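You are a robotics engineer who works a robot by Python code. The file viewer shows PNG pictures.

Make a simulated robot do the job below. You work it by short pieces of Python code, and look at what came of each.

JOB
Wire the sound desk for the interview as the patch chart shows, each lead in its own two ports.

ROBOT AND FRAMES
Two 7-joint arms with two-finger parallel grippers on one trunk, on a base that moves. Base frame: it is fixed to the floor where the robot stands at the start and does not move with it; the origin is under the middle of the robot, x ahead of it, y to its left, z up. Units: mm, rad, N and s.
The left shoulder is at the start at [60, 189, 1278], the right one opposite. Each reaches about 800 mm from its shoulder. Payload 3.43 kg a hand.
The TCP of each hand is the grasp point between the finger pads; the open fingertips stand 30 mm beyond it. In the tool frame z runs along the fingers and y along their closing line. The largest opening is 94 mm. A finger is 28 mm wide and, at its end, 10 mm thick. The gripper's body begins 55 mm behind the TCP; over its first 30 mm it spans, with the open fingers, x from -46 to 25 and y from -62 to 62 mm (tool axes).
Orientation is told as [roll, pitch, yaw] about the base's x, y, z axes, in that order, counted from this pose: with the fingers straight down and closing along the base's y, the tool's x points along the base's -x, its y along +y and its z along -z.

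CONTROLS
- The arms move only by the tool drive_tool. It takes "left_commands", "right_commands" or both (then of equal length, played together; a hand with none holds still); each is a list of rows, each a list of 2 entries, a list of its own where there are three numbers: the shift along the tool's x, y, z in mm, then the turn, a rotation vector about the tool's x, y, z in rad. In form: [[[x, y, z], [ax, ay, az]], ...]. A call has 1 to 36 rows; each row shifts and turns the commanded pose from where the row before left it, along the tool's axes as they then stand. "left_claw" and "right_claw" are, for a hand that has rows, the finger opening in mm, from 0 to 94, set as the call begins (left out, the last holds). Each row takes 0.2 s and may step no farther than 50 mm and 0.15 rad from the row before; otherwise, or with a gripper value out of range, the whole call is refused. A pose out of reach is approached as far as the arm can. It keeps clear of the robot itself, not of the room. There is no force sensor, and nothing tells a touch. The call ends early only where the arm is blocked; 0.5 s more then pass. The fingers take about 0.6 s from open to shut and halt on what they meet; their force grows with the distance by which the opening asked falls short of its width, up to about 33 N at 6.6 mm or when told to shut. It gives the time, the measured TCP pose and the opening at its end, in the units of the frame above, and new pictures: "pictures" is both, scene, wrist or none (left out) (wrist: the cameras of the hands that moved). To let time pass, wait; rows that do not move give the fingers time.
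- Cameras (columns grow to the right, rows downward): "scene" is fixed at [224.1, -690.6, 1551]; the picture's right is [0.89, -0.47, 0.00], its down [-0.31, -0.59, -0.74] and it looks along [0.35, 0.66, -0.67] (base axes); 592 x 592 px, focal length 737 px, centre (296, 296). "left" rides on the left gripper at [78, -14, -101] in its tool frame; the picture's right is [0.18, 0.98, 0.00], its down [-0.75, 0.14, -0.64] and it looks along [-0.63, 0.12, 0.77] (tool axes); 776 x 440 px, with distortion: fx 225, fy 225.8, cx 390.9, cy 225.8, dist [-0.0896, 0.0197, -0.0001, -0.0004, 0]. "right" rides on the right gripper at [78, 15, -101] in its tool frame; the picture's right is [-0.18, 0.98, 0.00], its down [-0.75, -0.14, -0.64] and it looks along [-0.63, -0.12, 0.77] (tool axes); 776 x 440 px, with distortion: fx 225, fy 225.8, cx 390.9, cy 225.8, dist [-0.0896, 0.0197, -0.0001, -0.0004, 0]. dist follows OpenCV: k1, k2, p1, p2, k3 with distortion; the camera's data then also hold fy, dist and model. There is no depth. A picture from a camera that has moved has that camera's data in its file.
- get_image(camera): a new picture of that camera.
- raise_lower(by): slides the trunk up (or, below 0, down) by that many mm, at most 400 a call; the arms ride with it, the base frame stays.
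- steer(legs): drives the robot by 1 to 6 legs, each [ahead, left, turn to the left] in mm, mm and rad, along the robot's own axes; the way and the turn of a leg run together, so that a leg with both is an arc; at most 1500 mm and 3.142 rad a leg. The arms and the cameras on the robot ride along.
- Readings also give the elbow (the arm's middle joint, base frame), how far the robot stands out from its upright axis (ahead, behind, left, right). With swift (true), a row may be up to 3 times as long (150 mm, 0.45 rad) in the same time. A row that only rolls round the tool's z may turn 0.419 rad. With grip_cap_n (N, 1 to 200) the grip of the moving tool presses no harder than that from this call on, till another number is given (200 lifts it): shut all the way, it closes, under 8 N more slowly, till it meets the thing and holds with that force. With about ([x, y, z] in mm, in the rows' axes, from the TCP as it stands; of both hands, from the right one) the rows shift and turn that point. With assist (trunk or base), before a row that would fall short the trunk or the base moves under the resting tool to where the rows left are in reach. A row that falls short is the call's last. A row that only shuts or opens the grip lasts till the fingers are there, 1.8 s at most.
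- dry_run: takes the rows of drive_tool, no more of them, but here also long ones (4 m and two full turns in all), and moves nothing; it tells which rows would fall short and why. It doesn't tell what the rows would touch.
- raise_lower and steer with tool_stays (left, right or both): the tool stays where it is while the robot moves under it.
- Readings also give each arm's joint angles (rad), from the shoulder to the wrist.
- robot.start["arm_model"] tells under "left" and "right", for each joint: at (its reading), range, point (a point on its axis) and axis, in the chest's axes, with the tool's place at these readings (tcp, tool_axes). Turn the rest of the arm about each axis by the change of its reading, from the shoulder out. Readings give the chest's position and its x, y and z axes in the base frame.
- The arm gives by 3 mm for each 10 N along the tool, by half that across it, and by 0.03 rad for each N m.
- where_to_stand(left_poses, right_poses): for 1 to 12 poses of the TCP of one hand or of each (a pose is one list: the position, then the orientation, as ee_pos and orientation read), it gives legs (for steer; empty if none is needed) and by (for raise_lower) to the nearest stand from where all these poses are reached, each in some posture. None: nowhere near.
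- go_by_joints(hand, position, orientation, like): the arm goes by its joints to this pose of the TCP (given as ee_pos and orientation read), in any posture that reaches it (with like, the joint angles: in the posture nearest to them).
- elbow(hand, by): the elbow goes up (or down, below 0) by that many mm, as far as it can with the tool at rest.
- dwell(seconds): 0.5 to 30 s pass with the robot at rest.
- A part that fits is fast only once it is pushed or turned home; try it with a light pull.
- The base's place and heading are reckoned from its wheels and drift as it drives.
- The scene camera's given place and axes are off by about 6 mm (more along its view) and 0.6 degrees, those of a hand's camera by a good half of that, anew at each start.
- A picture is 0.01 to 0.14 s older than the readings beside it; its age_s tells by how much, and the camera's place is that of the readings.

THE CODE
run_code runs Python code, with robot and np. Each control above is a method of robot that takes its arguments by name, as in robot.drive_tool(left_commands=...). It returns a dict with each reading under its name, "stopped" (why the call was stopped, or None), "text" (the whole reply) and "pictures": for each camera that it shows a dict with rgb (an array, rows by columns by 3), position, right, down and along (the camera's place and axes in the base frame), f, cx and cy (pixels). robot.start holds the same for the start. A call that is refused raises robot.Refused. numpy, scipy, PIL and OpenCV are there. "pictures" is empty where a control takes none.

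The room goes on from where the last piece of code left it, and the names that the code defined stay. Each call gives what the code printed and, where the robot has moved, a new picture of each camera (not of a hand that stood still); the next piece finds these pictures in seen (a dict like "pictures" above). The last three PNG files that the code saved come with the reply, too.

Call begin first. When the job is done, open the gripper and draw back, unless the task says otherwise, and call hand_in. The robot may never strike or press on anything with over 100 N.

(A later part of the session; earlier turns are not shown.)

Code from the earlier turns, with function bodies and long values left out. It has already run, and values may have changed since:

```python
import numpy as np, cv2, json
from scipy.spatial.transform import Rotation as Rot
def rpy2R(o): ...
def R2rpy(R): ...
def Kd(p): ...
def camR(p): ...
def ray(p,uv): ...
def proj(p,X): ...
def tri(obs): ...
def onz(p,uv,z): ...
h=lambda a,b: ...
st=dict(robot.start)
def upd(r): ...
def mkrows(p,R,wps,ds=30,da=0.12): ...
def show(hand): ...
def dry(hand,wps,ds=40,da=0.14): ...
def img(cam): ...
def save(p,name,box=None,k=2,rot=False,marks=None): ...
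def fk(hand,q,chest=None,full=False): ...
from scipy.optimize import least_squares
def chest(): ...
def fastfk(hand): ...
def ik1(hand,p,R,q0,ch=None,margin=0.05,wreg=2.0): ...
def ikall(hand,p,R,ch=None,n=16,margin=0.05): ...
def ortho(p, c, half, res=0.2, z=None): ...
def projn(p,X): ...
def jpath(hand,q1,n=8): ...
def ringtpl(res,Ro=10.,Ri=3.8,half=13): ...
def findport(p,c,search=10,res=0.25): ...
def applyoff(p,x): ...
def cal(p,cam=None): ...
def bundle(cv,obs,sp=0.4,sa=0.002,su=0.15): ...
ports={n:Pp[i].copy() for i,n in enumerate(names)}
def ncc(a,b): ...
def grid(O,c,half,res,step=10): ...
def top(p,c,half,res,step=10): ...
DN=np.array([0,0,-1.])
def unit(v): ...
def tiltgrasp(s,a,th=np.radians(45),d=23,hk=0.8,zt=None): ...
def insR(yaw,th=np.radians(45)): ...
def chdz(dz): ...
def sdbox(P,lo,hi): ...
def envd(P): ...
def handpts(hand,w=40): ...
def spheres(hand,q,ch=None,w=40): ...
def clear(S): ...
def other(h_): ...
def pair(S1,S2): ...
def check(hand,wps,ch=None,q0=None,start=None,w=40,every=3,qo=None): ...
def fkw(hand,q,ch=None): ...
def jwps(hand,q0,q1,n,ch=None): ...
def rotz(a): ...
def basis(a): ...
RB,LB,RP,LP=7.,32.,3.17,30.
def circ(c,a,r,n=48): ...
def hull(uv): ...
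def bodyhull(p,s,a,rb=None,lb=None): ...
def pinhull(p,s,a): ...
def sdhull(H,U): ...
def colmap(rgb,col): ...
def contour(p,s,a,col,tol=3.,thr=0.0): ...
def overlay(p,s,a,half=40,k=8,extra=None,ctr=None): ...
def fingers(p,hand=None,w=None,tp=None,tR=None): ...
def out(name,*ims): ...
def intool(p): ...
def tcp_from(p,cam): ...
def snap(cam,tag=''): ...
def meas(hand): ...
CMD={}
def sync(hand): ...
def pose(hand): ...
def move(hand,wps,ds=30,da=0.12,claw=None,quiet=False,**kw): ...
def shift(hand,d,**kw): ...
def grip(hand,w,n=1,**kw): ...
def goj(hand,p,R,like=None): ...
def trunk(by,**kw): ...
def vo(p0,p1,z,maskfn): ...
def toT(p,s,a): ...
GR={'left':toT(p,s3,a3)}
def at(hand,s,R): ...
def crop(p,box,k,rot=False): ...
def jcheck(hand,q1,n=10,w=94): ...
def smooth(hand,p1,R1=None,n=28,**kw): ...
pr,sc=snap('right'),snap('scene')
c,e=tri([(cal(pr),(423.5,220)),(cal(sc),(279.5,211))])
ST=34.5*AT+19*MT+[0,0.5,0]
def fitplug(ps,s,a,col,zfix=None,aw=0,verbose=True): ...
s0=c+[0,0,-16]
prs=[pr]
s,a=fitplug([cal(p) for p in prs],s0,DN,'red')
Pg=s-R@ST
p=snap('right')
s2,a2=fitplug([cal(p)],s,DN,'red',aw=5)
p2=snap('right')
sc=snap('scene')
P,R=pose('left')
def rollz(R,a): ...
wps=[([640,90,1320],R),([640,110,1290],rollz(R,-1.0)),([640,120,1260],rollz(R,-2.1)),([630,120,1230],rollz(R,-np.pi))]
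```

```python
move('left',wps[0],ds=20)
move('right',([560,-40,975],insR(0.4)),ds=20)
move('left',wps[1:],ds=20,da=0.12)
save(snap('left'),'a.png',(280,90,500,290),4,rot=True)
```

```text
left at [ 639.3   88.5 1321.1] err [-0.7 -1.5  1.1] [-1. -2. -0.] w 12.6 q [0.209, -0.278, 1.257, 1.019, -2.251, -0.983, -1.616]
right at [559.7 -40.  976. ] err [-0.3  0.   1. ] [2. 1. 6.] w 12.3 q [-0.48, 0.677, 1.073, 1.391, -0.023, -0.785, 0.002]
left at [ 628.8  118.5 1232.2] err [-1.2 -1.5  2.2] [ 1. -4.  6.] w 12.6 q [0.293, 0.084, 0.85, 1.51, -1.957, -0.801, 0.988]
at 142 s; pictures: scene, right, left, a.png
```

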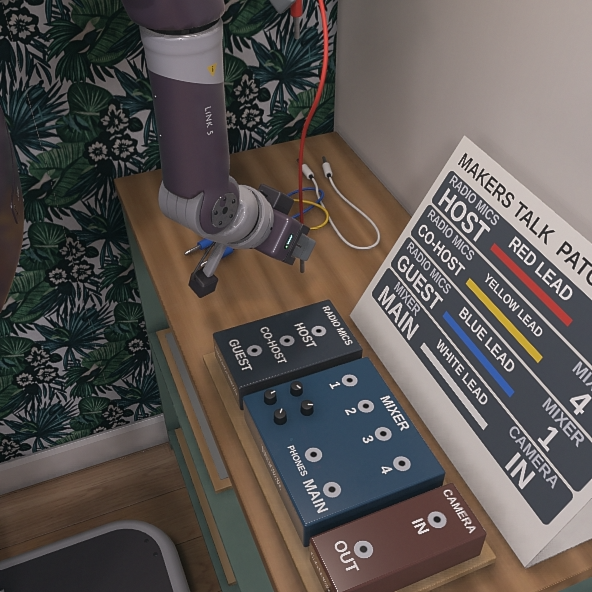

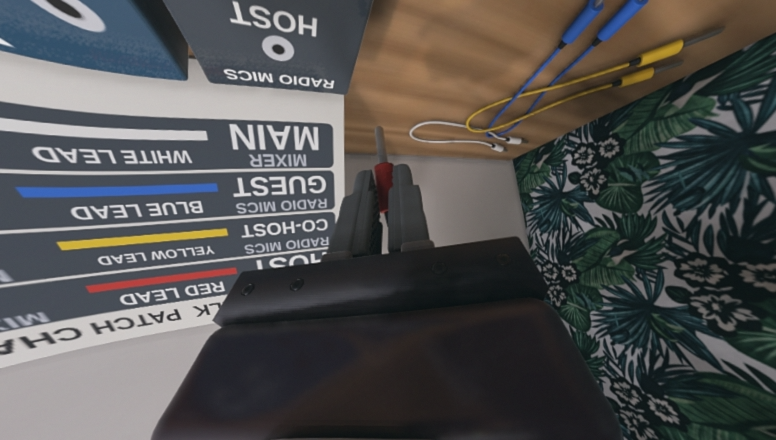

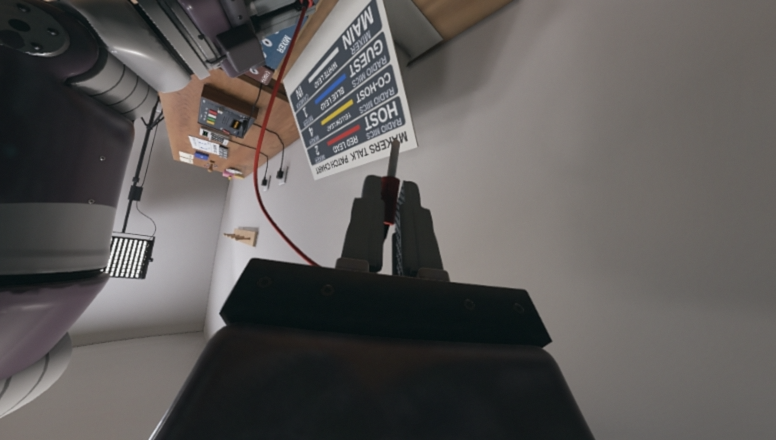

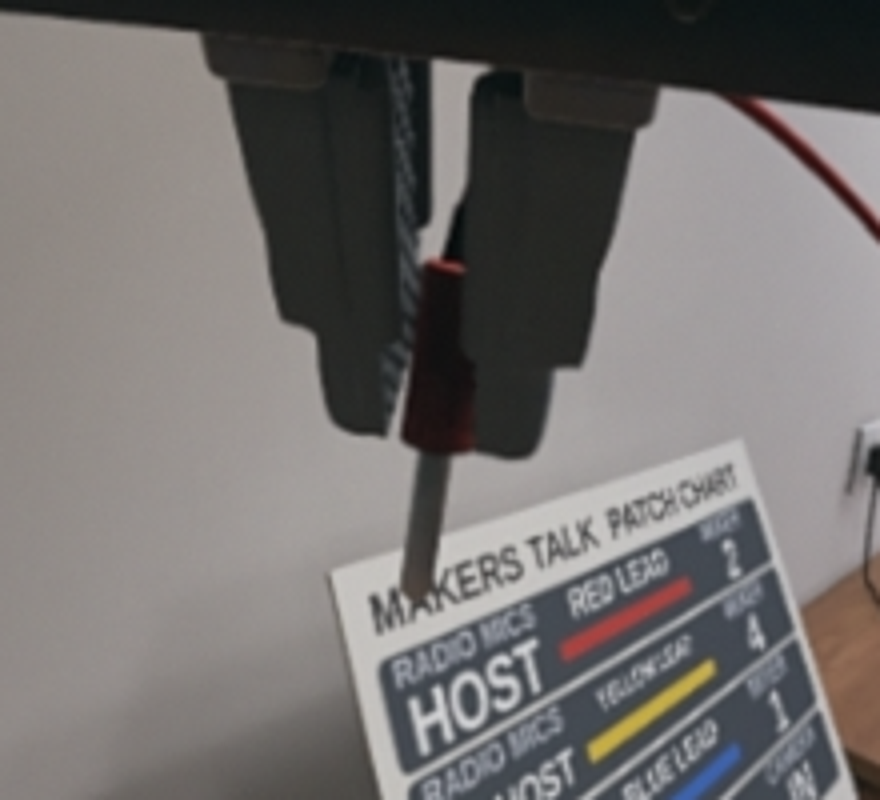

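```python
def alignR(hand,yaw):
    R=insR(yaw);a=R@GR[hand][1];v=np.cross(a,DN);return Rot.from_rotvec(v/(np.linalg.norm(v)+1e-12)*np.arcsin(np.linalg.norm(v))).as_matrix()@R
def hover(hand,n,hgt,yaw,off=(0,0)):
    R=alignR(hand,yaw);s=ports[n]+[off[0],off[1],LP+hgt];return (s-R@GR[hand][0],R)
def safe(hand,wps,ds=20,da=0.1,w=14,minc=15,minp=15,**kw):
    if isinstance(wps,tuple): wps=[wps]
    p,R=pose(hand);q=np.array(st[hand+'_joint angles'],float);So=spheres(other(hand),np.array(st[other(hand)+'_joint angles']),w=max(14,st[other(hand)+'_width']))[0]
    worst=('',1e9,0);wp_=1e9
    for d,rv in mkrows(p,R,wps,20,0.1):
        p=p+R@np.array(d);R=R@Rot.from_rotvec(rv).as_matrix();q,e=ik1(hand,p,R,q,None,0.02,wreg=3);S_=spheres(hand,q,None,w)[0];c=clear(S_);wp_=min(wp_,pair(S_,So))
        if c[1]<worst[1]: worst=c
    rows=mkrows(*pose(hand),wps,45,0.14)
    t=robot.dry_run(**{hand+'_commands':rows[:36]})['text'].split('\n')[0]
    print(hand,'clear',worst,'other',wp_,'|',t[:300])
    if worst[1]<minc or wp_<minp or 'every row' not in t: print('NOT MOVED');return False
    return move(hand,wps,ds=ds,da=da,**kw)
ok=safe('left',([610,100,1130],insR(-0.9)))
ok=ok and safe('right',hover('right','2',60,0.25))
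ok=ok and safe('left',hover('left','HOST',70,-0.6,(0,40)))
pl,pr,sc=snap('left'),snap('right'),snap('scene')
out('a.png',crop(pl,(100,0,560,280),3,True));out('b.png',crop(pr,(240,0,700,280),3,True))
```

```text
left clear ('left', 158, 36) other 126 | every row is in reach
left at [ 606.6   98.6 1131. ] err [-3.4 -1.4  1. ] [ 3. -1.  3.] w 12.6 q [0.22, 0.077, 1.155, 1.47, -1.51, -0.646, 0.637]
right clear ('knob', 84, 9) other 137 | every row is in reach
right at [ 538.  -237.5  984.4] err [ 0.1 -1.3 -0.5] [5. 4. 8.] w 12.3 q [0.188, 0.593, 1.124, 1.527, -0.497, -0.866, -0.065]
left clear ('box', 105, 6) other 129 | every row is in reach
left at [549.  -44.1 996. ] err [-0.6 -2.4  2. ] [ 4.  1. -2.] w 12.6 q [-0.417, 0.339, 1.496, 1.173, -0.119, -0.644, 0.042]
at 151 s; pictures: scene, right, left, a.png, b.png
```

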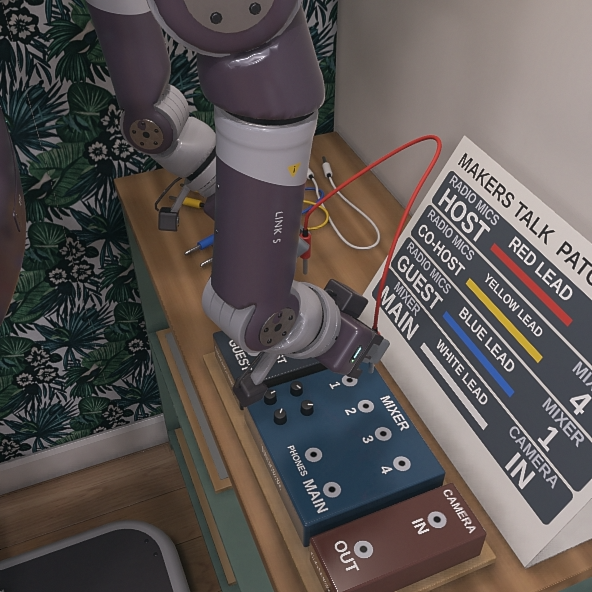

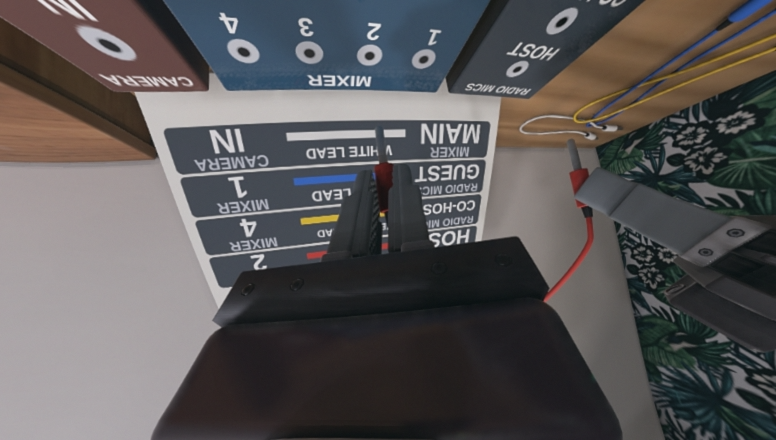

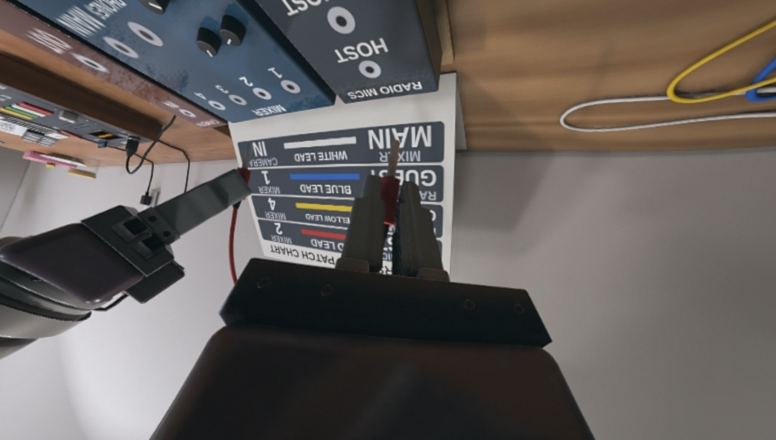

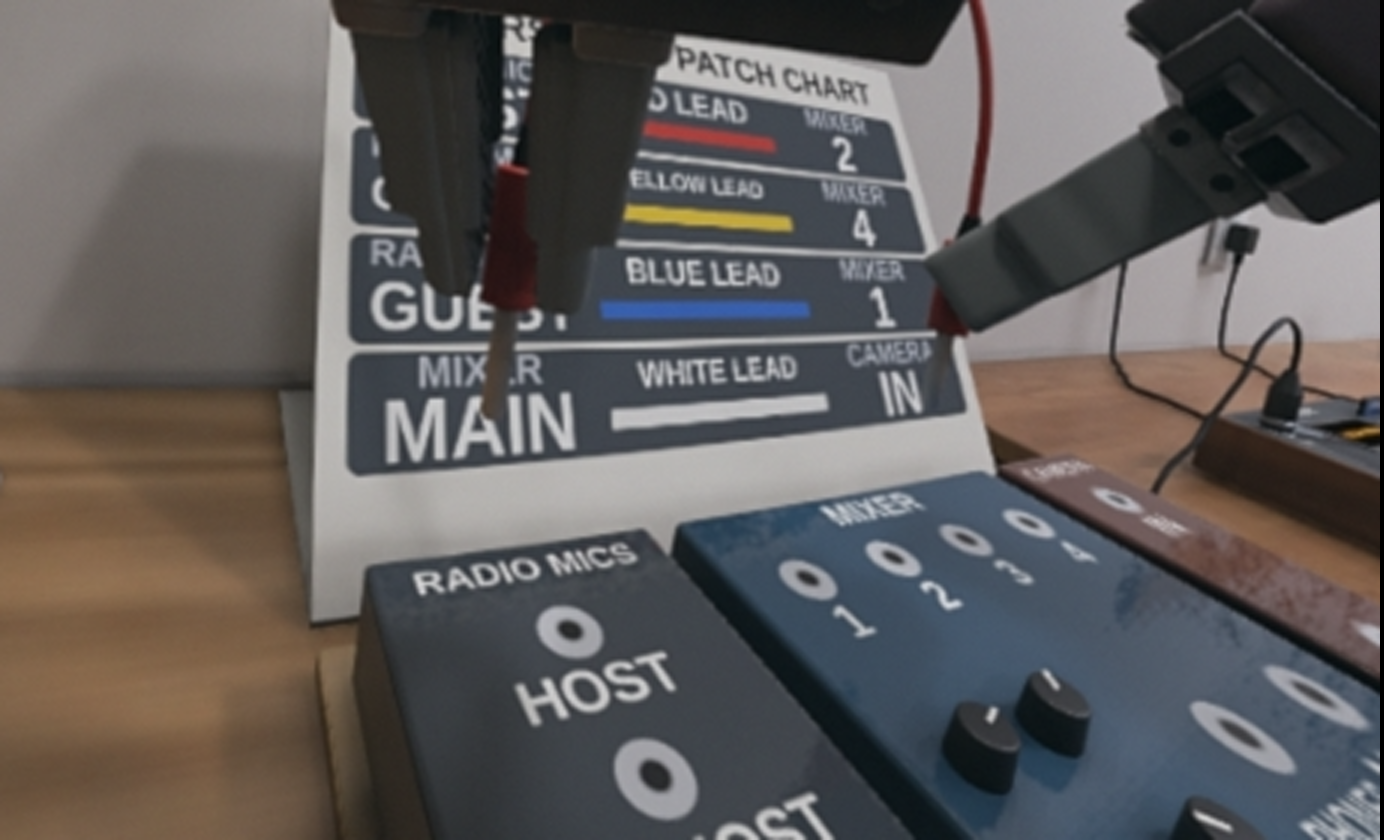

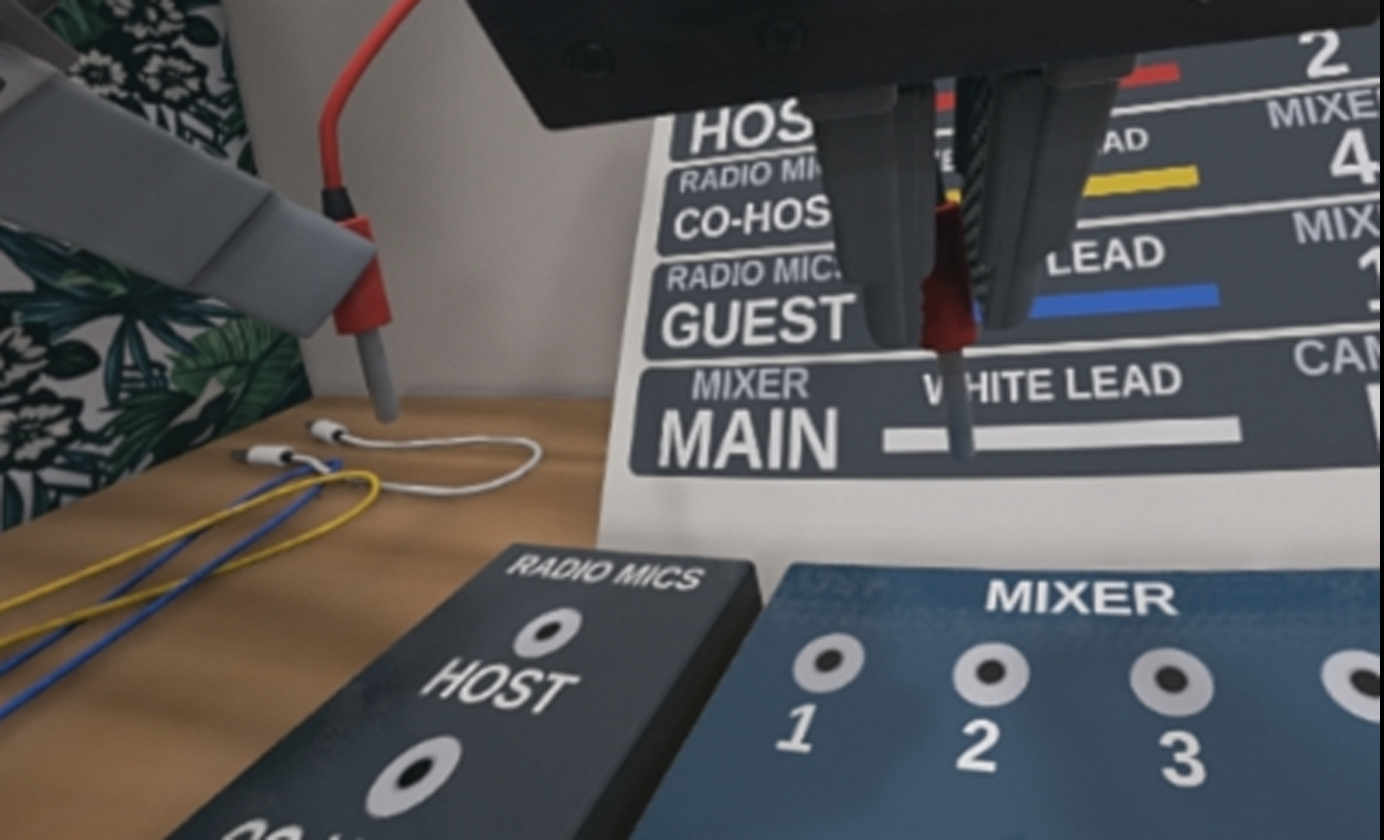

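```python
from scipy.ndimage import map_coordinates,gaussian_filter
used=set()
def refine(p,verbose=True,skip=()):
    q=cal(p);ob=[]
    for n,c in ports.items():
        if n in used or n in skip: continue
        uv=projn(q,c)[0]
        if not(20<uv[0]<q['rgb'].shape[1]-20 and 12<uv[1]<q['rgb'].shape[0]-12): continue
        v=c-q['position']
        if -v[2]/np.linalg.norm(v)<0.2: continue
        X,sc_=findport(q,c,8)
        if sc_>0.86: ob.append((n,projn(q,X)[0]))
    if not ob:
        if verbose: print(p['cam'],'no ports')
        return q
    def res(x):
        c_=applyoff(q,x*[1,1,1,.001,.001,.001]);return np.r_[np.concatenate([projn(c_,ports[n])[0]-u for n,u in ob])/.15,x[:3]/.8,x[3:]/2.]
    o=least_squares(res,np.zeros(6),loss='soft_l1');q2=applyoff(q,o.x*[1,1,1,.001,.001,.001])
    if p['cam']!='scene':
        dR=camR(q2)@camR(q).T;q2['tR']=dR@p['tR'];q2['tp']=q2['position']+dR@(p['tp']-q['position'])
    if verbose: print(p['cam'],[n for n,_ in ob],o.x.round(1),'rms',(o.fun[:2*len(ob)].std()*.15).round(2))
    return q2
def occl(p,X,hands):
    o=p['position'];bad=np.zeros(len(X),bool)
    for tp,tR,w in hands:
        O=tR.T@(o-tp);D=(X-o)@tR
        for lo,hi in(([-15,w/2+.5,-60],[15,w/2+13,31]),([-15,-w/2-12,-60],[15,-w/2+1,31]),([-16,w/2-1.5,-60],[16,w/2+18,13]),([-16,-w/2-17,-60],[16,-w/2+3,13])):
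            t1=(np.array(lo)-O)/D;t2=(np.array(hi)-O)/D;tn=np.minimum(t1,t2).max(1);tf=np.maximum(t1,t2).min(1);bad|=(tn<tf)&(tn<1.0)
    return bad
def silpts(p,s,a):
    # silhouette sample points and outward 3D normals
    a=unit(a);v=s-p['position'];vp=v-(v@a)*a;d=np.linalg.norm(vp);f=vp/d;g=np.cross(a,f);X=[];Nn=[]
    for r,ts in((RP,np.arange(5,LP-RP,1.5)),(RB,-np.arange(1.5,LB-1,1.5))):
        for sg in(-1,1):
            n=sg*g*np.sqrt(1-(r/d)**2)-f*r/d
            for t in ts: X.append(s+t*a+r*n);Nn.append(n)
    c=s+(LP-RP)*a;vv=unit(c-p['position']);up=unit(a-(a@vv)*vv)
    for t in np.linspace(-1.1,1.1,7): n=up*np.cos(t)+g*np.sin(t);X.append(c+RP*n);Nn.append(n)
    for t in(-.8,-.7,-.6,.6,.7,.8):
        sg=1 if v@a<0 else -1
        X.append(s+RB*(t*g+(sg if False else (1 if v@a<0 else -1))*np.sqrt(1-t*t)*f));Nn.append(a)
    return np.array(X),np.array(Nn)
def edgeobs(p,s,a,hands,rng=2.5):
    X,Nn=silpts(p,s,a);u=projn(p,X);n=projn(p,X+0.1*Nn)-u;n/=np.linalg.norm(n,axis=1)[:,None]
    bad=occl(p,X,hands);I=np.sqrt(p['rgb'].astype(float));ts=np.arange(-rng-.5,rng+.51,.125);E=np.zeros_like(u);W=np.zeros(len(u))
    for i in range(len(u)):
        if bad[i]: continue
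        t=np.array([-n[i,1],n[i,0]]);pr=0
        for k in(-.7,0,.7):
            U=u[i]+k*t+ts[:,None]*n[i];pr=pr+np.stack([map_coordinates(I[...,c],[U[:,1],U[:,0]],order=1) for c in range(3)],1)/3
        g=np.linalg.norm(pr[8:]-pr[:-8],axis=1);tt=ts[4:-4];j=(g*np.exp(-.5*(tt/(rng))**2)).argmax()
        if 0<j<len(g)-1:
            m=(np.abs(tt-tt[j])<1)&(g>.7*g[j]);E[i]=u[i]+n[i]*(tt[m]*g[m]).sum()/g[m].sum();W[i]=min(1,g[j]/1.2)
    return E,n,W
def edgefit(ps,s,a,hands,sp=2.,sa=.05,it=3,verbose=True):
    s0=np.array(s,float);a0,e1,e2=basis(a);x=np.zeros(5+len(ps));mk=lambda x:(s0+x[:3],unit(a0+e1*x[3]+e2*x[4]))
    for k in range(it):
        ob=[edgeobs(p,*mk(x),hands,2.5 if k==0 else 1.6) for p in ps]
        def res(x):
            r=[((E-projn(p,silpts(p,*mk(x))[0]))*n).sum(1)*W/.25-x[5+i]*W/.25 for i,(p,(E,n,W)) in enumerate(zip(ps,ob))]
            return np.concatenate(r+[x[:3]/sp,x[3:5]/sa,x[5:]/.15])
        o=least_squares(res,x,loss='soft_l1',x_scale=[1,1,1,.03,.03]+[.2]*len(ps));x=o.x
    s1,a1=mk(x)
    if verbose: print('edgefit moved',x[:3].round(2),'tip moved',(s1+LP*a1-s0-LP*a0).round(2),'axis',a1.round(3),'n',[int((W>.3).sum()) for _,_,W in ob],'bias',x[5:].round(2))
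    return s1,a1
def plugw(q,hand): return q['tp']+q['tR']@GR[hand][0],q['tR']@GR[hand][1]
ql,qr,qs=refine(pl),refine(pr),refine(sc)
HS=[(ql['tp'],ql['tR'],st['left_width']),(qr['tp'],qr['tR'],st['right_width'])]
sA,aA=edgefit([ql,qr],*plugw(ql,'left'),HS);print(toT(ql,sA,aA),GR['left'])
sB,aB=edgefit([qr,ql],*plugw(qr,'right'),HS);print(toT(qr,sB,aB),GR['right'])
out('a.png',overlay(ql,sA,aA,45,6)[::-1,::-1],overlay(qr,sA,aA,45,6)[::-1,::-1],overlay(qs,sA,aA,30,9))
out('b.png',overlay(qr,sB,aB,45,6)[::-1,::-1],overlay(ql,sB,aB,45,6)[::-1,::-1],overlay(qs,sB,aB,30,9))
```

```text
left ['HOST', 'COHOST', '1', '2', '3', '4', 'MAIN', 'OUT', 'IN', 'PH'] [-0.1 -0.7 -1.3  0.1 -0.3  0.1] rms 0.04
right ['HOST', 'COHOST', '1', '2', '3', '4', 'IN'] [ 0.  -0.3 -0.9 -0.2 -0.1  0.7] rms 0.05
scene ['2', '3', '4', 'MAIN', 'OUT', 'IN', 'PH'] [ 0.  -0.1  0.1 -0.1 -0.   0.1] rms 0.03
edgefit moved [ 1.39 -1.39 -0.26] tip moved [ 1.24 -1.74 -0.26] axis [-0.01 -0.01 -1.  ] n [45, 63] bias [-0.16 -0.18]
(array([ 6.89,  0.97, 42.86]), array([0.7 , 0.  , 0.71])) (array([ 8.08,  1.32, 41.31]), array([0.7 , 0.02, 0.71]))
edgefit moved [ 1.72 -0.37 -0.42] tip moved [ 2.41  0.   -0.41] axis [ 0.02  0.02 -1.  ] n [41, 45] bias [-0.37 -0.01]
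(array([10.47, -0.1 , 40.59]), array([0.68, 0.01, 0.73])) (array([11.3,  0.7, 39.2]), array([0.7 , 0.  , 0.71]))
at 151 s; pictures: a.png, b.png
```

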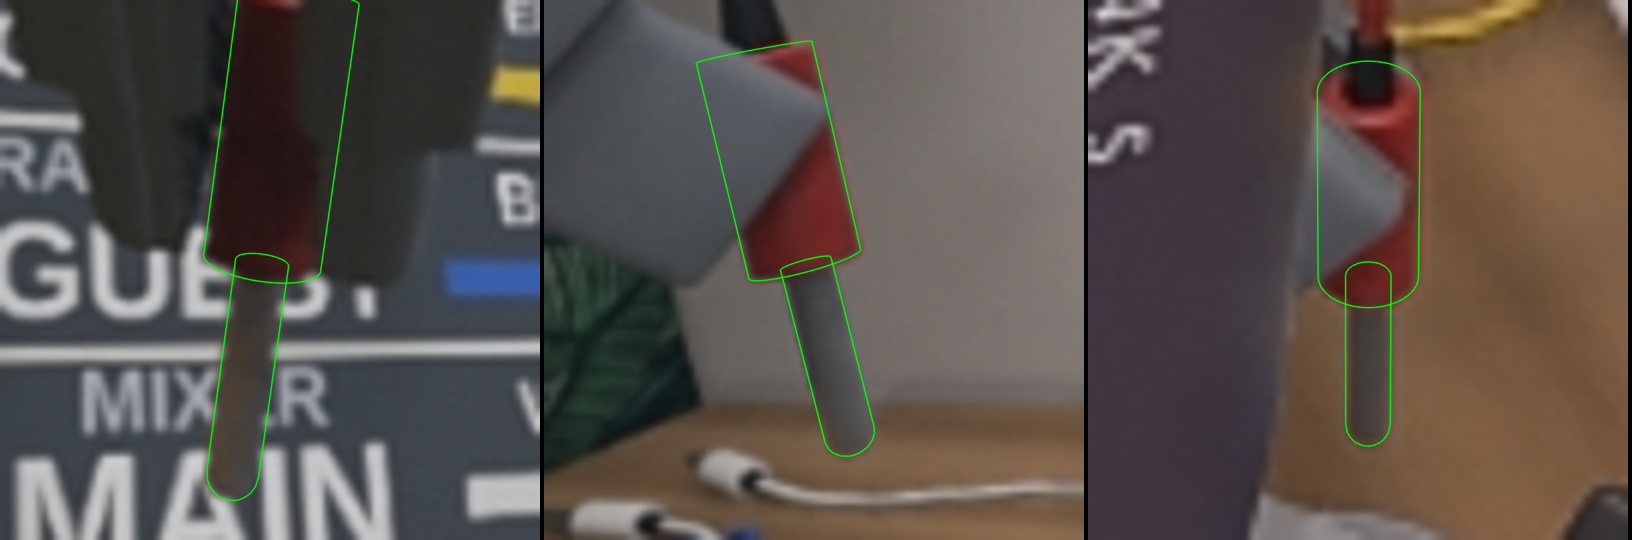

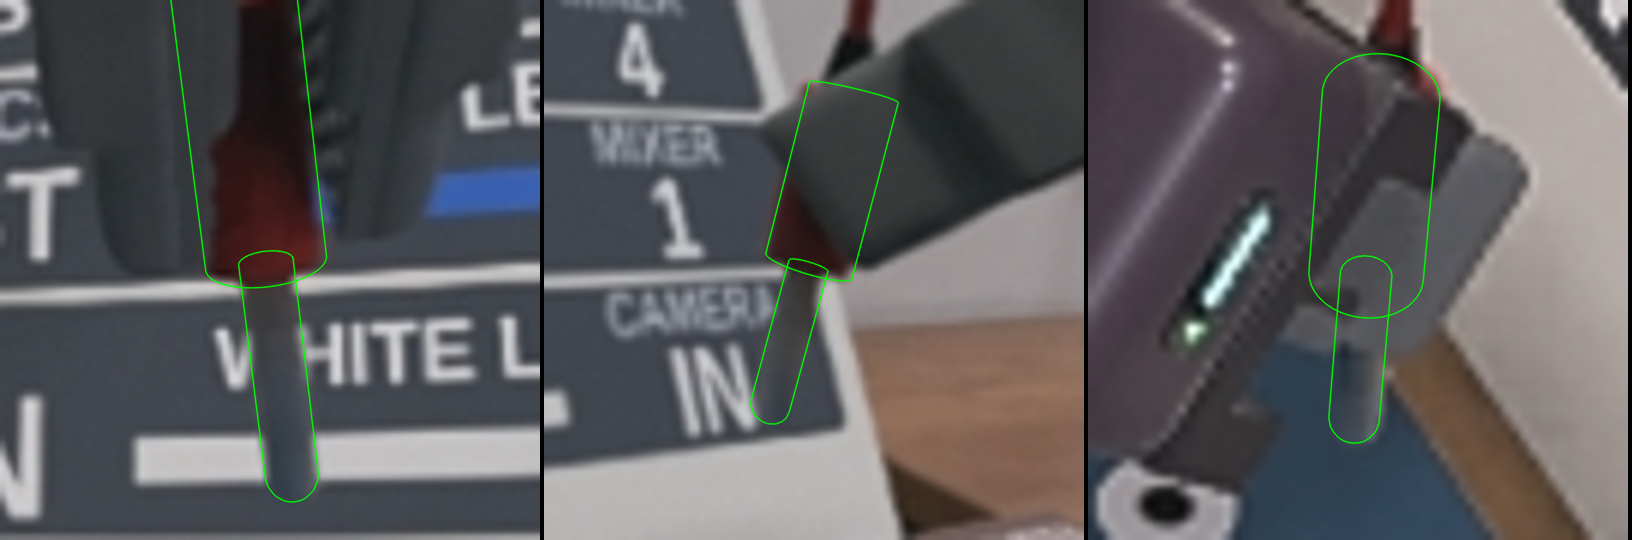

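```python
GR['left']=toT(ql,sA,aA);GR['right']=toT(qr,sB,aB)
def look(hand,n,fit=True,name='a.png',show_=True):
    po,pt,sc=snap(hand),snap(other(hand)),snap('scene')
    qo,qt=refine(po,False,skip=(n,) if LOW else ()),refine(pt,False,skip=(n,) if LOW else ());qs=cal(sc)
    s,a=plugw(qo,hand);HS=[(qo['tp'],qo['tR'],st[hand+'_width']),(qt['tp'],qt['tR'],st[other(hand)+'_width'])]
    print('tip-port (own camera)',(s+LP*a-ports[n]).round(2),'axis',a.round(3))
    if fit:
        s2,a2=edgefit([qo,qt],s,a,HS,sp=1.,sa=.02);print('tip-port (fit)',(s2+LP*a2-ports[n]).round(2))
    if show_:
        ring=[circ(ports[n],DN,3.7),circ(ports[n],DN,9.5)];c=ports[n]+[0,0,18]
        ims=[overlay(qo,s,a,52,5,ring,c)[::-1,::-1]]
        u=projn(qt,c)[0]
        if 0<u[0]<776 and 0<u[1]<440: ims.append(overlay(qt,s,a,43,6,ring,c)[::-1,::-1])
        ims.append(overlay(qs,s,a,32,8,ring,c));out(name,*ims)
    return qo,s,a
def servo(hand,n,hgt,iters=3,tol=0.25):
    for i in range(iters):
        q=refine(snap(hand),False);s,a=plugw(q,hand);e=ports[n]+[0,0,hgt]-(s+LP*a);rv=np.cross(a,DN)
        print('err',e.round(2),'tilt',rv.round(3))
        if np.abs(e).max()<tol and np.linalg.norm(rv)<.008: break
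        P,R=pose(hand);dR=Rot.from_rotvec(rv).as_matrix();tipc=P+R@(GR[hand][0]+LP*GR[hand][1])
        move(hand,(tipc+e+dR@(P-tipc),dR@R),ds=5,quiet=True)
LOW=False
safe('left',[hover('left','HOST',30,-0.6),hover('left','HOST',8,-0.6)],ds=12,minc=5)
servo('left','HOST',3)
look('left','HOST');
```

```text
left clear ('box', 43, 9) other 93 | every row is in reach
left at [547.2 -83.6 934.1] err [-0.8 -2.8  1.7] [ 1.  2. -3.] w 12.6 q [-0.543, 0.696, 1.386, 0.948, 0.04, -0.665, -0.002]
err [ 1.37  2.38 -5.73] tilt [-0. -0. -0.]
err [-0.18 -0.49 -0.13] tilt [-0. -0. -0.]
err [-0.5   0.15 -0.09] tilt [0. 0. 0.]
tip-port (own camera) [-0.62 -0.18  3.05] axis [ 0. -0. -1.]
edgefit moved [-0.62  0.41  0.12] tip moved [-0.64  0.6   0.12] axis [ 0.  0. -1.] n [42, 50] bias [-0.38 -0.32]
tip-port (fit) [-1.26  0.42  3.18]
at 154 s; pictures: scene, left, a.png
```

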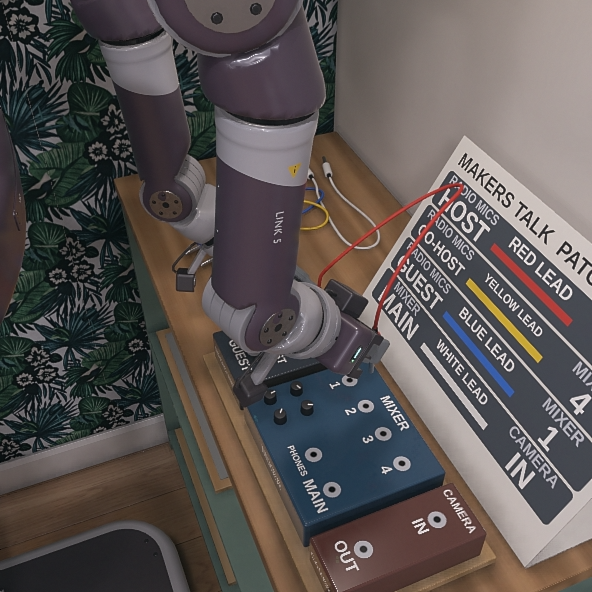

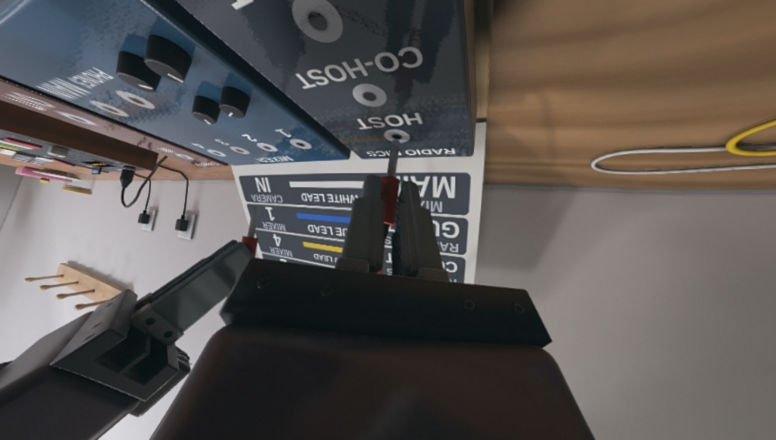

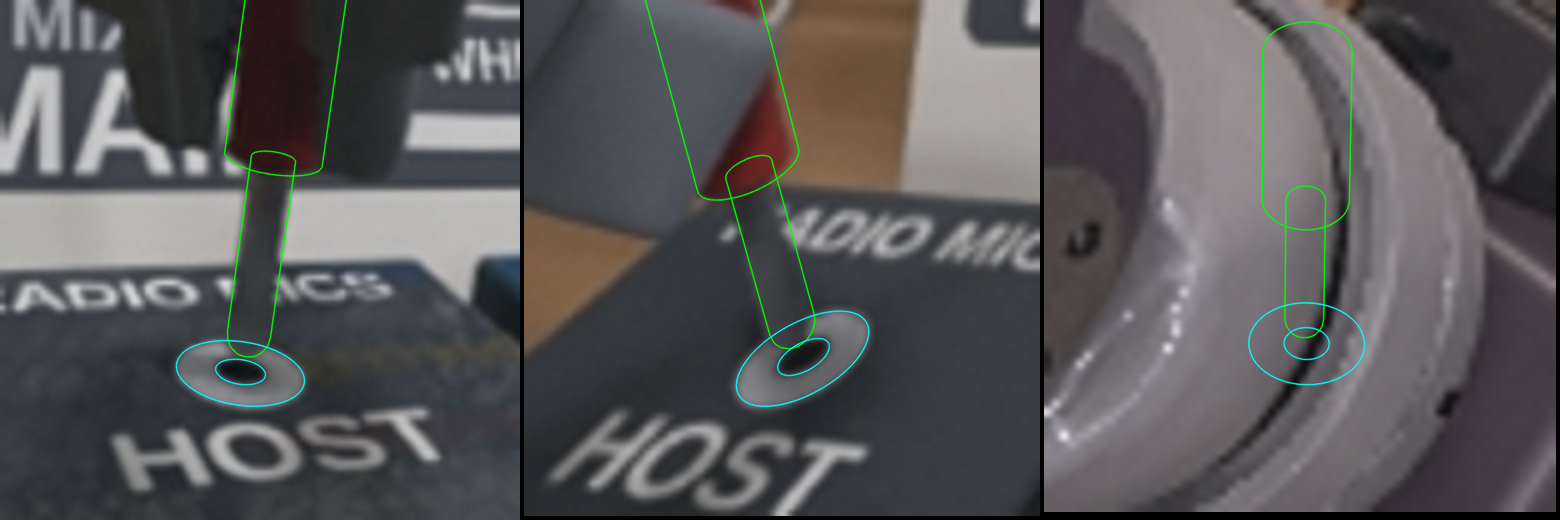

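```python
def tipnow(hand,n):
    q=refine(snap(hand),False,skip=(n,));s,a=plugw(q,hand);return s+LP*a-ports[n],a
def feed(hand,n,steps,lag=1.5):
    t0,_=tipnow(hand,n);tot=0
    for d in steps:
        shift(hand,[0,0,-d],ds=3,quiet=True);tot+=d;t,a=tipnow(hand,n);l=t[2]-(t0[2]-tot)
        print('cmd depth',round(tot-t0[2],1),'tip',t.round(2),'lag',round(l,2),'axis',a.round(3),'w',st[hand+'_width'])
        if l>lag: break
    return l
shift('left',[1.0,-0.2,0],quiet=True)
LOW=True
feed('left','HOST',[3,3,3,5,5,5])
look('left','HOST',fit=False);
```

```text
cmd depth 0.0 tip [ 0.86 -0.47  0.12] lag 0.17 axis [ 0. -0. -1.] w 12.6
cmd depth 3.0 tip [ 0.46 -0.54 -2.95] lag 0.1 axis [ 0. -0. -1.] w 12.6
cmd depth 6.0 tip [ 0.52 -0.78 -5.99] lag 0.06 axis [ 0. -0. -1.] w 12.6
cmd depth 11.0 tip [-0.21  0.05 -9.84] lag 1.21 axis [ 0.  0. -1.] w 12.6
cmd depth 16.0 tip [ -0.13   0.02 -14.69] lag 1.36 axis [ 0.01  0.   -1.  ] w 12.6
cmd depth 21.0 tip [ -0.13   0.05 -18.27] lag 2.78 axis [ 0.01 -0.   -1.  ] w 12.6
tip-port (own camera) [ -0.13   0.06 -18.27] axis [ 0.01 -0.   -1.  ]
at 159 s; pictures: scene, left, a.png
```

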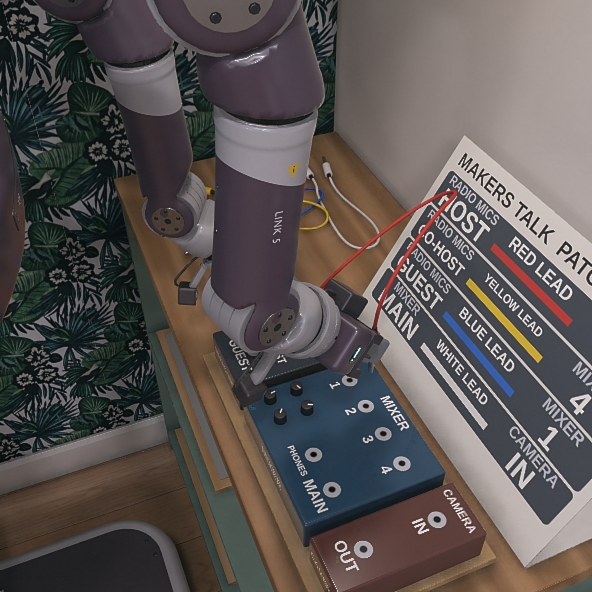

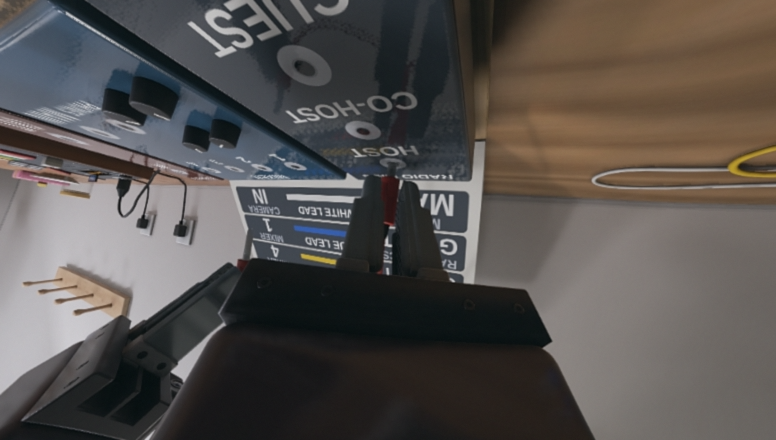

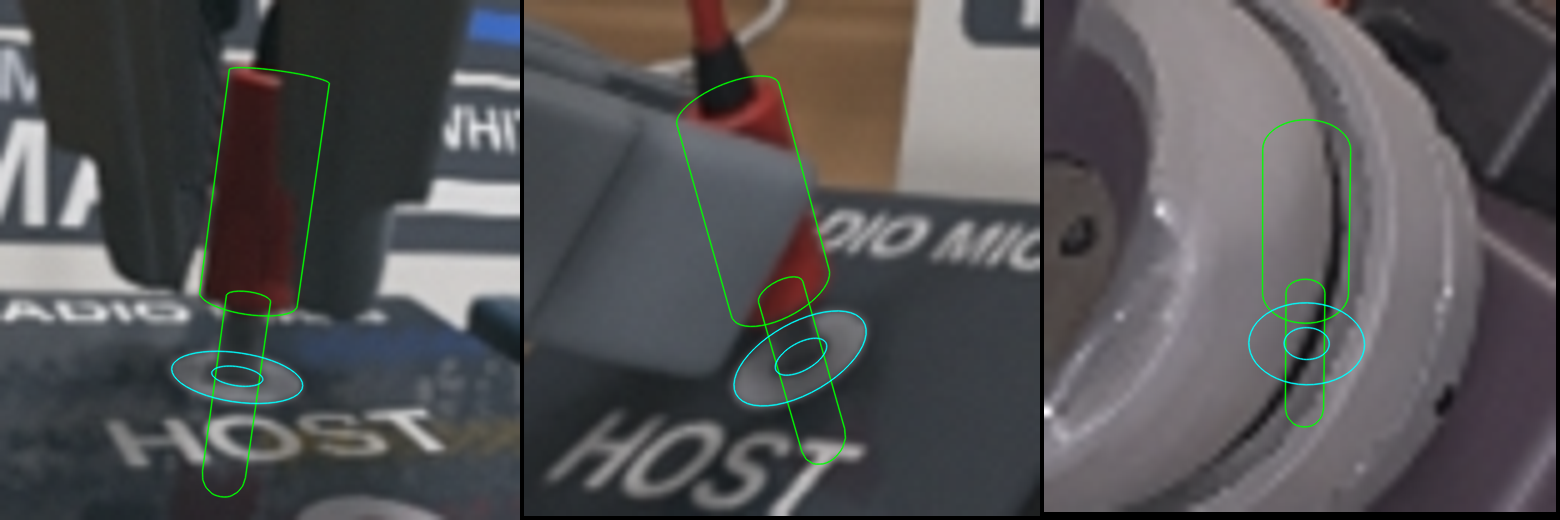

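```python
feed('left','HOST',[3,3,3,3,2,2],lag=4)
look('left','HOST',fit=False);
```

```text
cmd depth 21.3 tip [  0.02  -0.13 -19.79] lag 1.48 axis [ 0.01 -0.   -1.  ] w 12.6
cmd depth 24.3 tip [ -0.17   0.08 -23.84] lag 0.43 axis [ 0.01 -0.   -1.  ] w 12.6
cmd depth 27.3 tip [ -0.29   0.19 -26.15] lag 1.12 axis [ 0.01 -0.01 -1.  ] w 12.6
cmd depth 30.3 tip [  0.92  -0.72 -28.95] lag 1.32 axis [ 0.01 -0.   -1.  ] w 12.6
cmd depth 32.3 tip [  0.75  -0.75 -30.3 ] lag 1.97 axis [ 0.01 -0.   -1.  ] w 12.6
OFF by [-1.52 -1.51  7.41] [-0.01 -0.01  0.  ] time_s: 161.7
left_ee_pos: [547.9, -79.1, 893.7]
left_orientation: [-0.001, -0.794, -0.598]
left_width: 12.6
left_joint angles: [-0.536, 0.906, 1.333, 0.815, 0.035, -0.705, -0.002]
left_elbow: [381.2,
cmd depth 34.3 tip [  1.19  -1.5  -30.6 ] lag 3.67 axis [ 0.01 -0.01 -1.  ] w 12.6
tip-port (own camera) [  1.2  -1.5 -30.6] axis [ 0.01 -0.01 -1.  ]
at 162 s; pictures: scene, left, a.png
```

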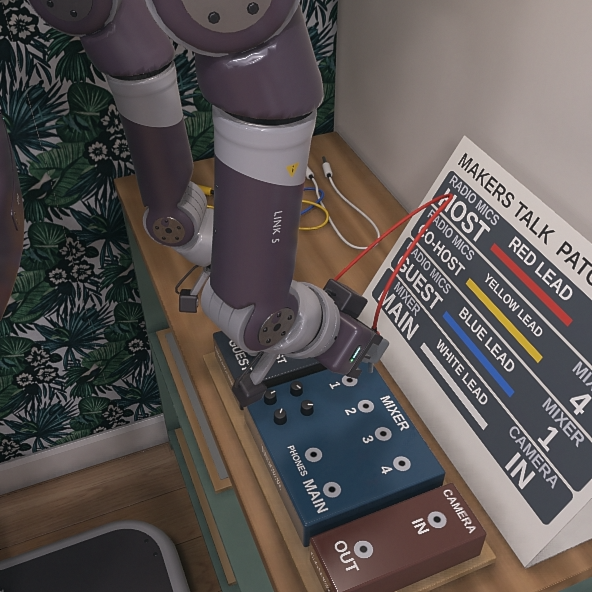

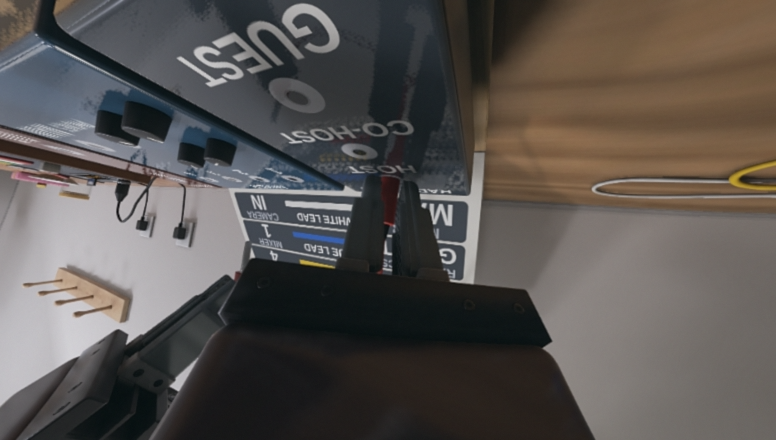

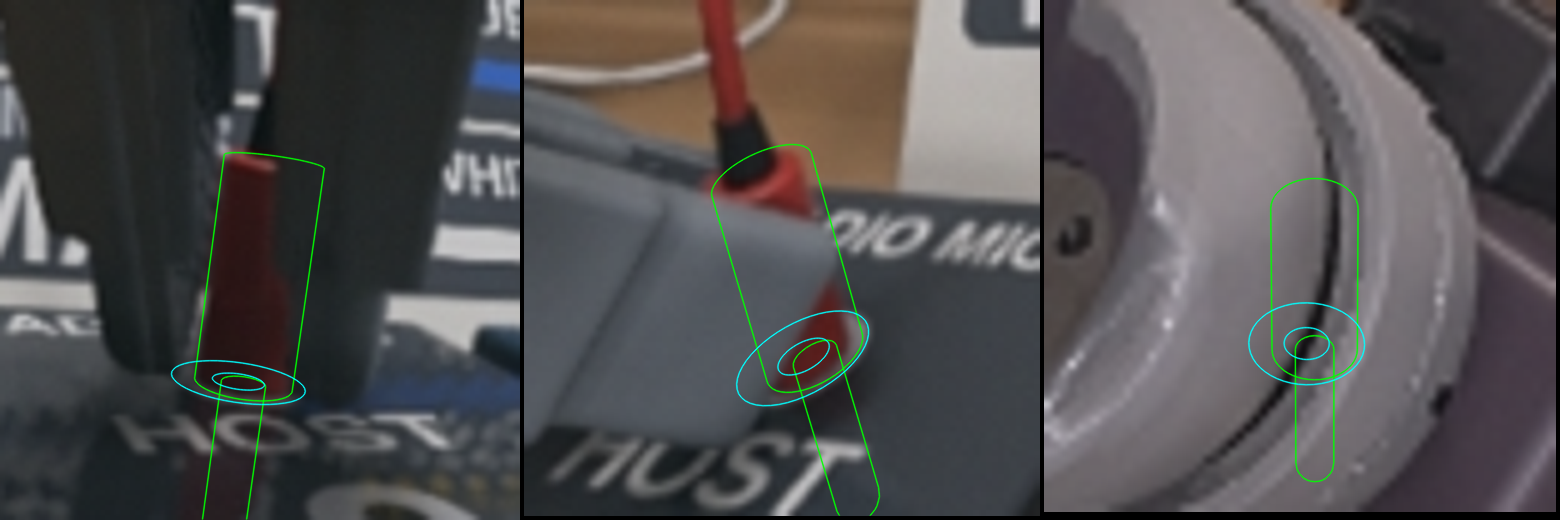

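```python
def rawshift(hand,d,claw=None):
    R=pose(hand)[1];kw={} if claw is None else {hand+'_claw':claw}
    r=upd(robot.drive_tool(**{hand+'_commands':[[(R.T@np.array(d,float)).tolist(),[0,0,0]]]},**kw));CMD[hand]=(CMD[hand][0]+d,R)
    if r['stopped']: print('!!',r['text'])
ims=[]
for d in(3,3,1.2,1.0):
    rawshift('left',[0,0,d]);t,a=tipnow('left','HOST');print(d,t.round(2))
    ims.append(overlay(cal(snap('right')),ports['HOST']+[0,0,15],None,26,7)[::-1,::-1])
out('a.png',*ims)
```

```text
3 [  0.8   -0.99 -30.5 ]
3 [  1.43  -1.55 -30.5 ]
1.2 [ -0.05   0.14 -30.17]
1.0 [ -0.15   0.27 -30.12]
at 164 s; pictures: scene, a.png
```

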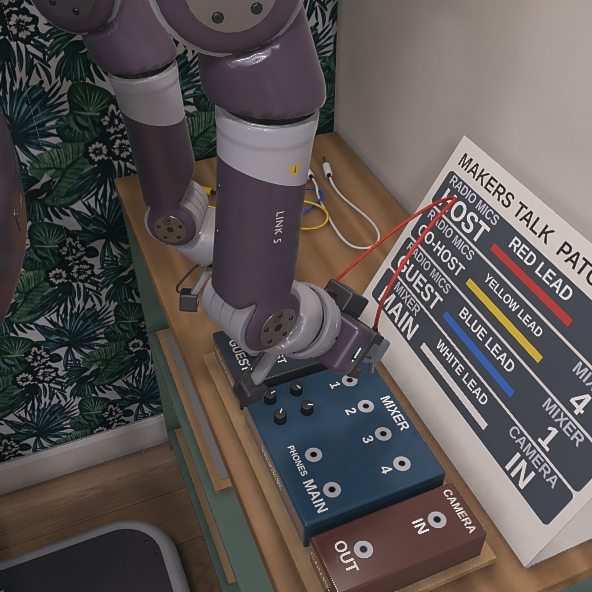

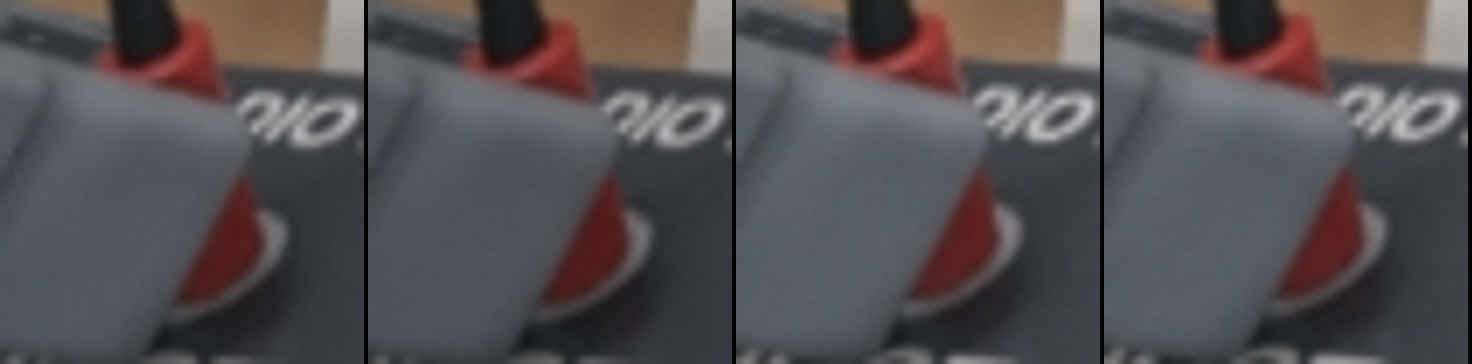

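```python
rawshift('left',[0,0,-4.5]);print(tipnow('left','HOST')[0]);rawshift('left',[0,0,3.0]);print(tipnow('left','HOST')[0])
grip('left',30);sync('left');used.add('HOST')
P,R=pose('left');move('left',(P-60*R[:,2],R),ds=12)
ql=refine(snap('left'));qr=refine(snap('right'))
out('a.png',overlay(ql,ports['HOST'],DN,45,6,ctr=ports['HOST']+[0,0,15])[::-1,::-1],overlay(qr,ports['HOST'],DN,45,6,ctr=ports['HOST']+[0,0,15])[::-1,::-1])
```

```text
[  1.32  -1.44 -30.51]
[  0.47  -0.29 -30.26]
left width 29.5 None
left at [513.8 -57.8 937.7] err [-1.5 -1.2  0.4] [ 0. -0. -0.] w 29.5 q [-0.543, 0.6, 1.48, 1.063, 0.042, -0.782, 0.002]
left ['COHOST', 'GUEST', '1', '2', '3', 'MAIN', 'PH'] [ 0.7  0.3 -1.7 -0.   0.5  0.2] rms 0.09
right ['COHOST', '1', '2', '3', '4', 'IN'] [-0.8 -1.7 -1.3  0.6 -0.7  0.3] rms 0.05
at 167 s; pictures: scene, left, a.png
```

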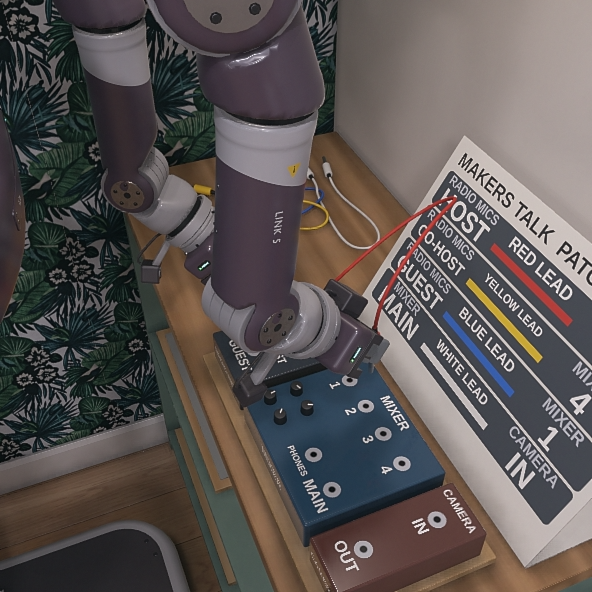

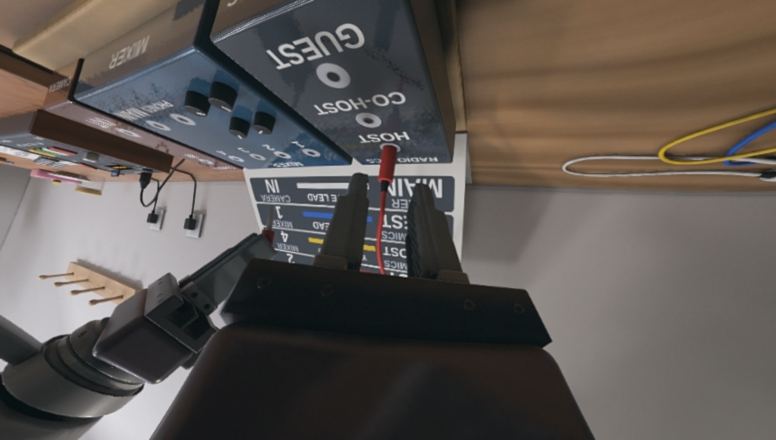

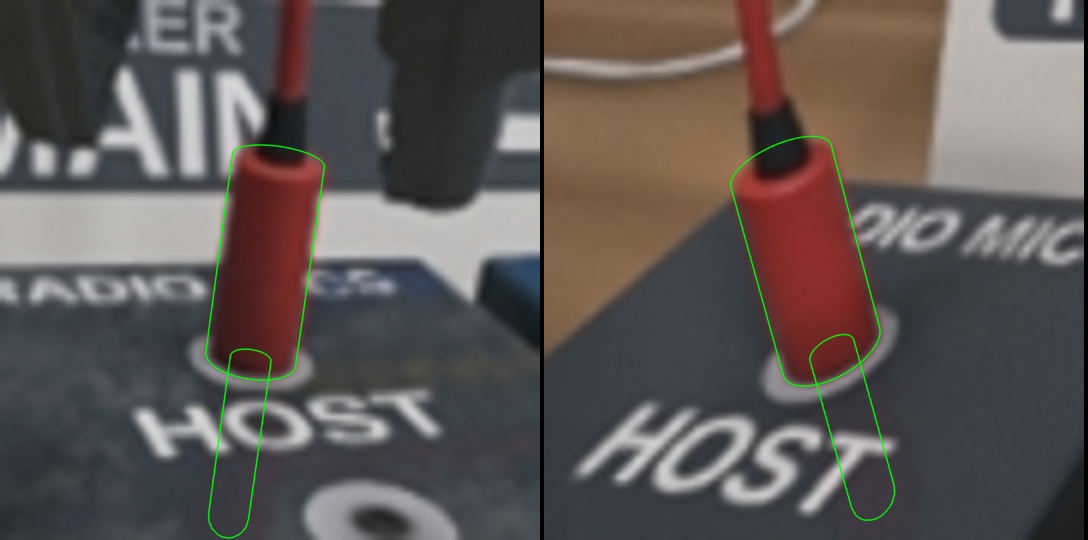

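```python
def feed(hand,n,steps,lag=1.5):
    t0,_=tipnow(hand,n);tot=0
    for d in steps:
        rawshift(hand,[0,0,-d]);tot+=d;t,a=tipnow(hand,n);l=t[2]-(t0[2]-tot)
        print('cmd depth',round(tot-t0[2],1),'tip',t.round(2),'lag',round(l,2),'axis',a.round(3),'w',st[hand+'_width'])
        if l>lag: break
    return l,t
safe('left',([515,-70,985],insR(-0.8)),w=30)
LOW=False
safe('right',[hover('right','2',30,0.2),hover('right','2',8,0.2)],ds=12,minc=5)
servo('right','2',3)
look('right','2');
```

```text
left clear ('box', 64, 9) other 110 | every row is in reach
left at [513.5 -71.4 985.6] err [-1.5 -1.4  0.6] [5. 0. 6.] w 29.5 q [-0.482, 0.398, 1.464, 1.218, -0.227, -0.723, 0.014]
right clear ('knob', 42, 9) other 82 | every row is in reach
right at [ 538.6 -235.   932.4] err [ 1.8 -0.6 -1.5] [-1. -3.  8.] w 12.3 q [0.141, 0.785, 1.136, 1.363, -0.382, -0.885, -0.091]
err [-0.66  0.57 -4.36] tilt [-0.  0.  0.]
err [ 0.34  0.34 -1.2 ] tilt [0. 0. 0.]
err [ 0.69 -0.85  0.46] tilt [-0.   -0.01 -0.  ]
tip-port (own camera) [ 0.59 -0.03  3.68] axis [-0.  0. -1.]
edgefit moved [ 0.96  0.13 -0.29] tip moved [-0.26  0.04 -0.26] axis [-0.04 -0.   -1.  ] n [42, 45] bias [-0.21 -0.36]
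tip-port (fit) [0.33 0.01 3.42]
at 172 s; pictures: scene, right, left, a.png
```

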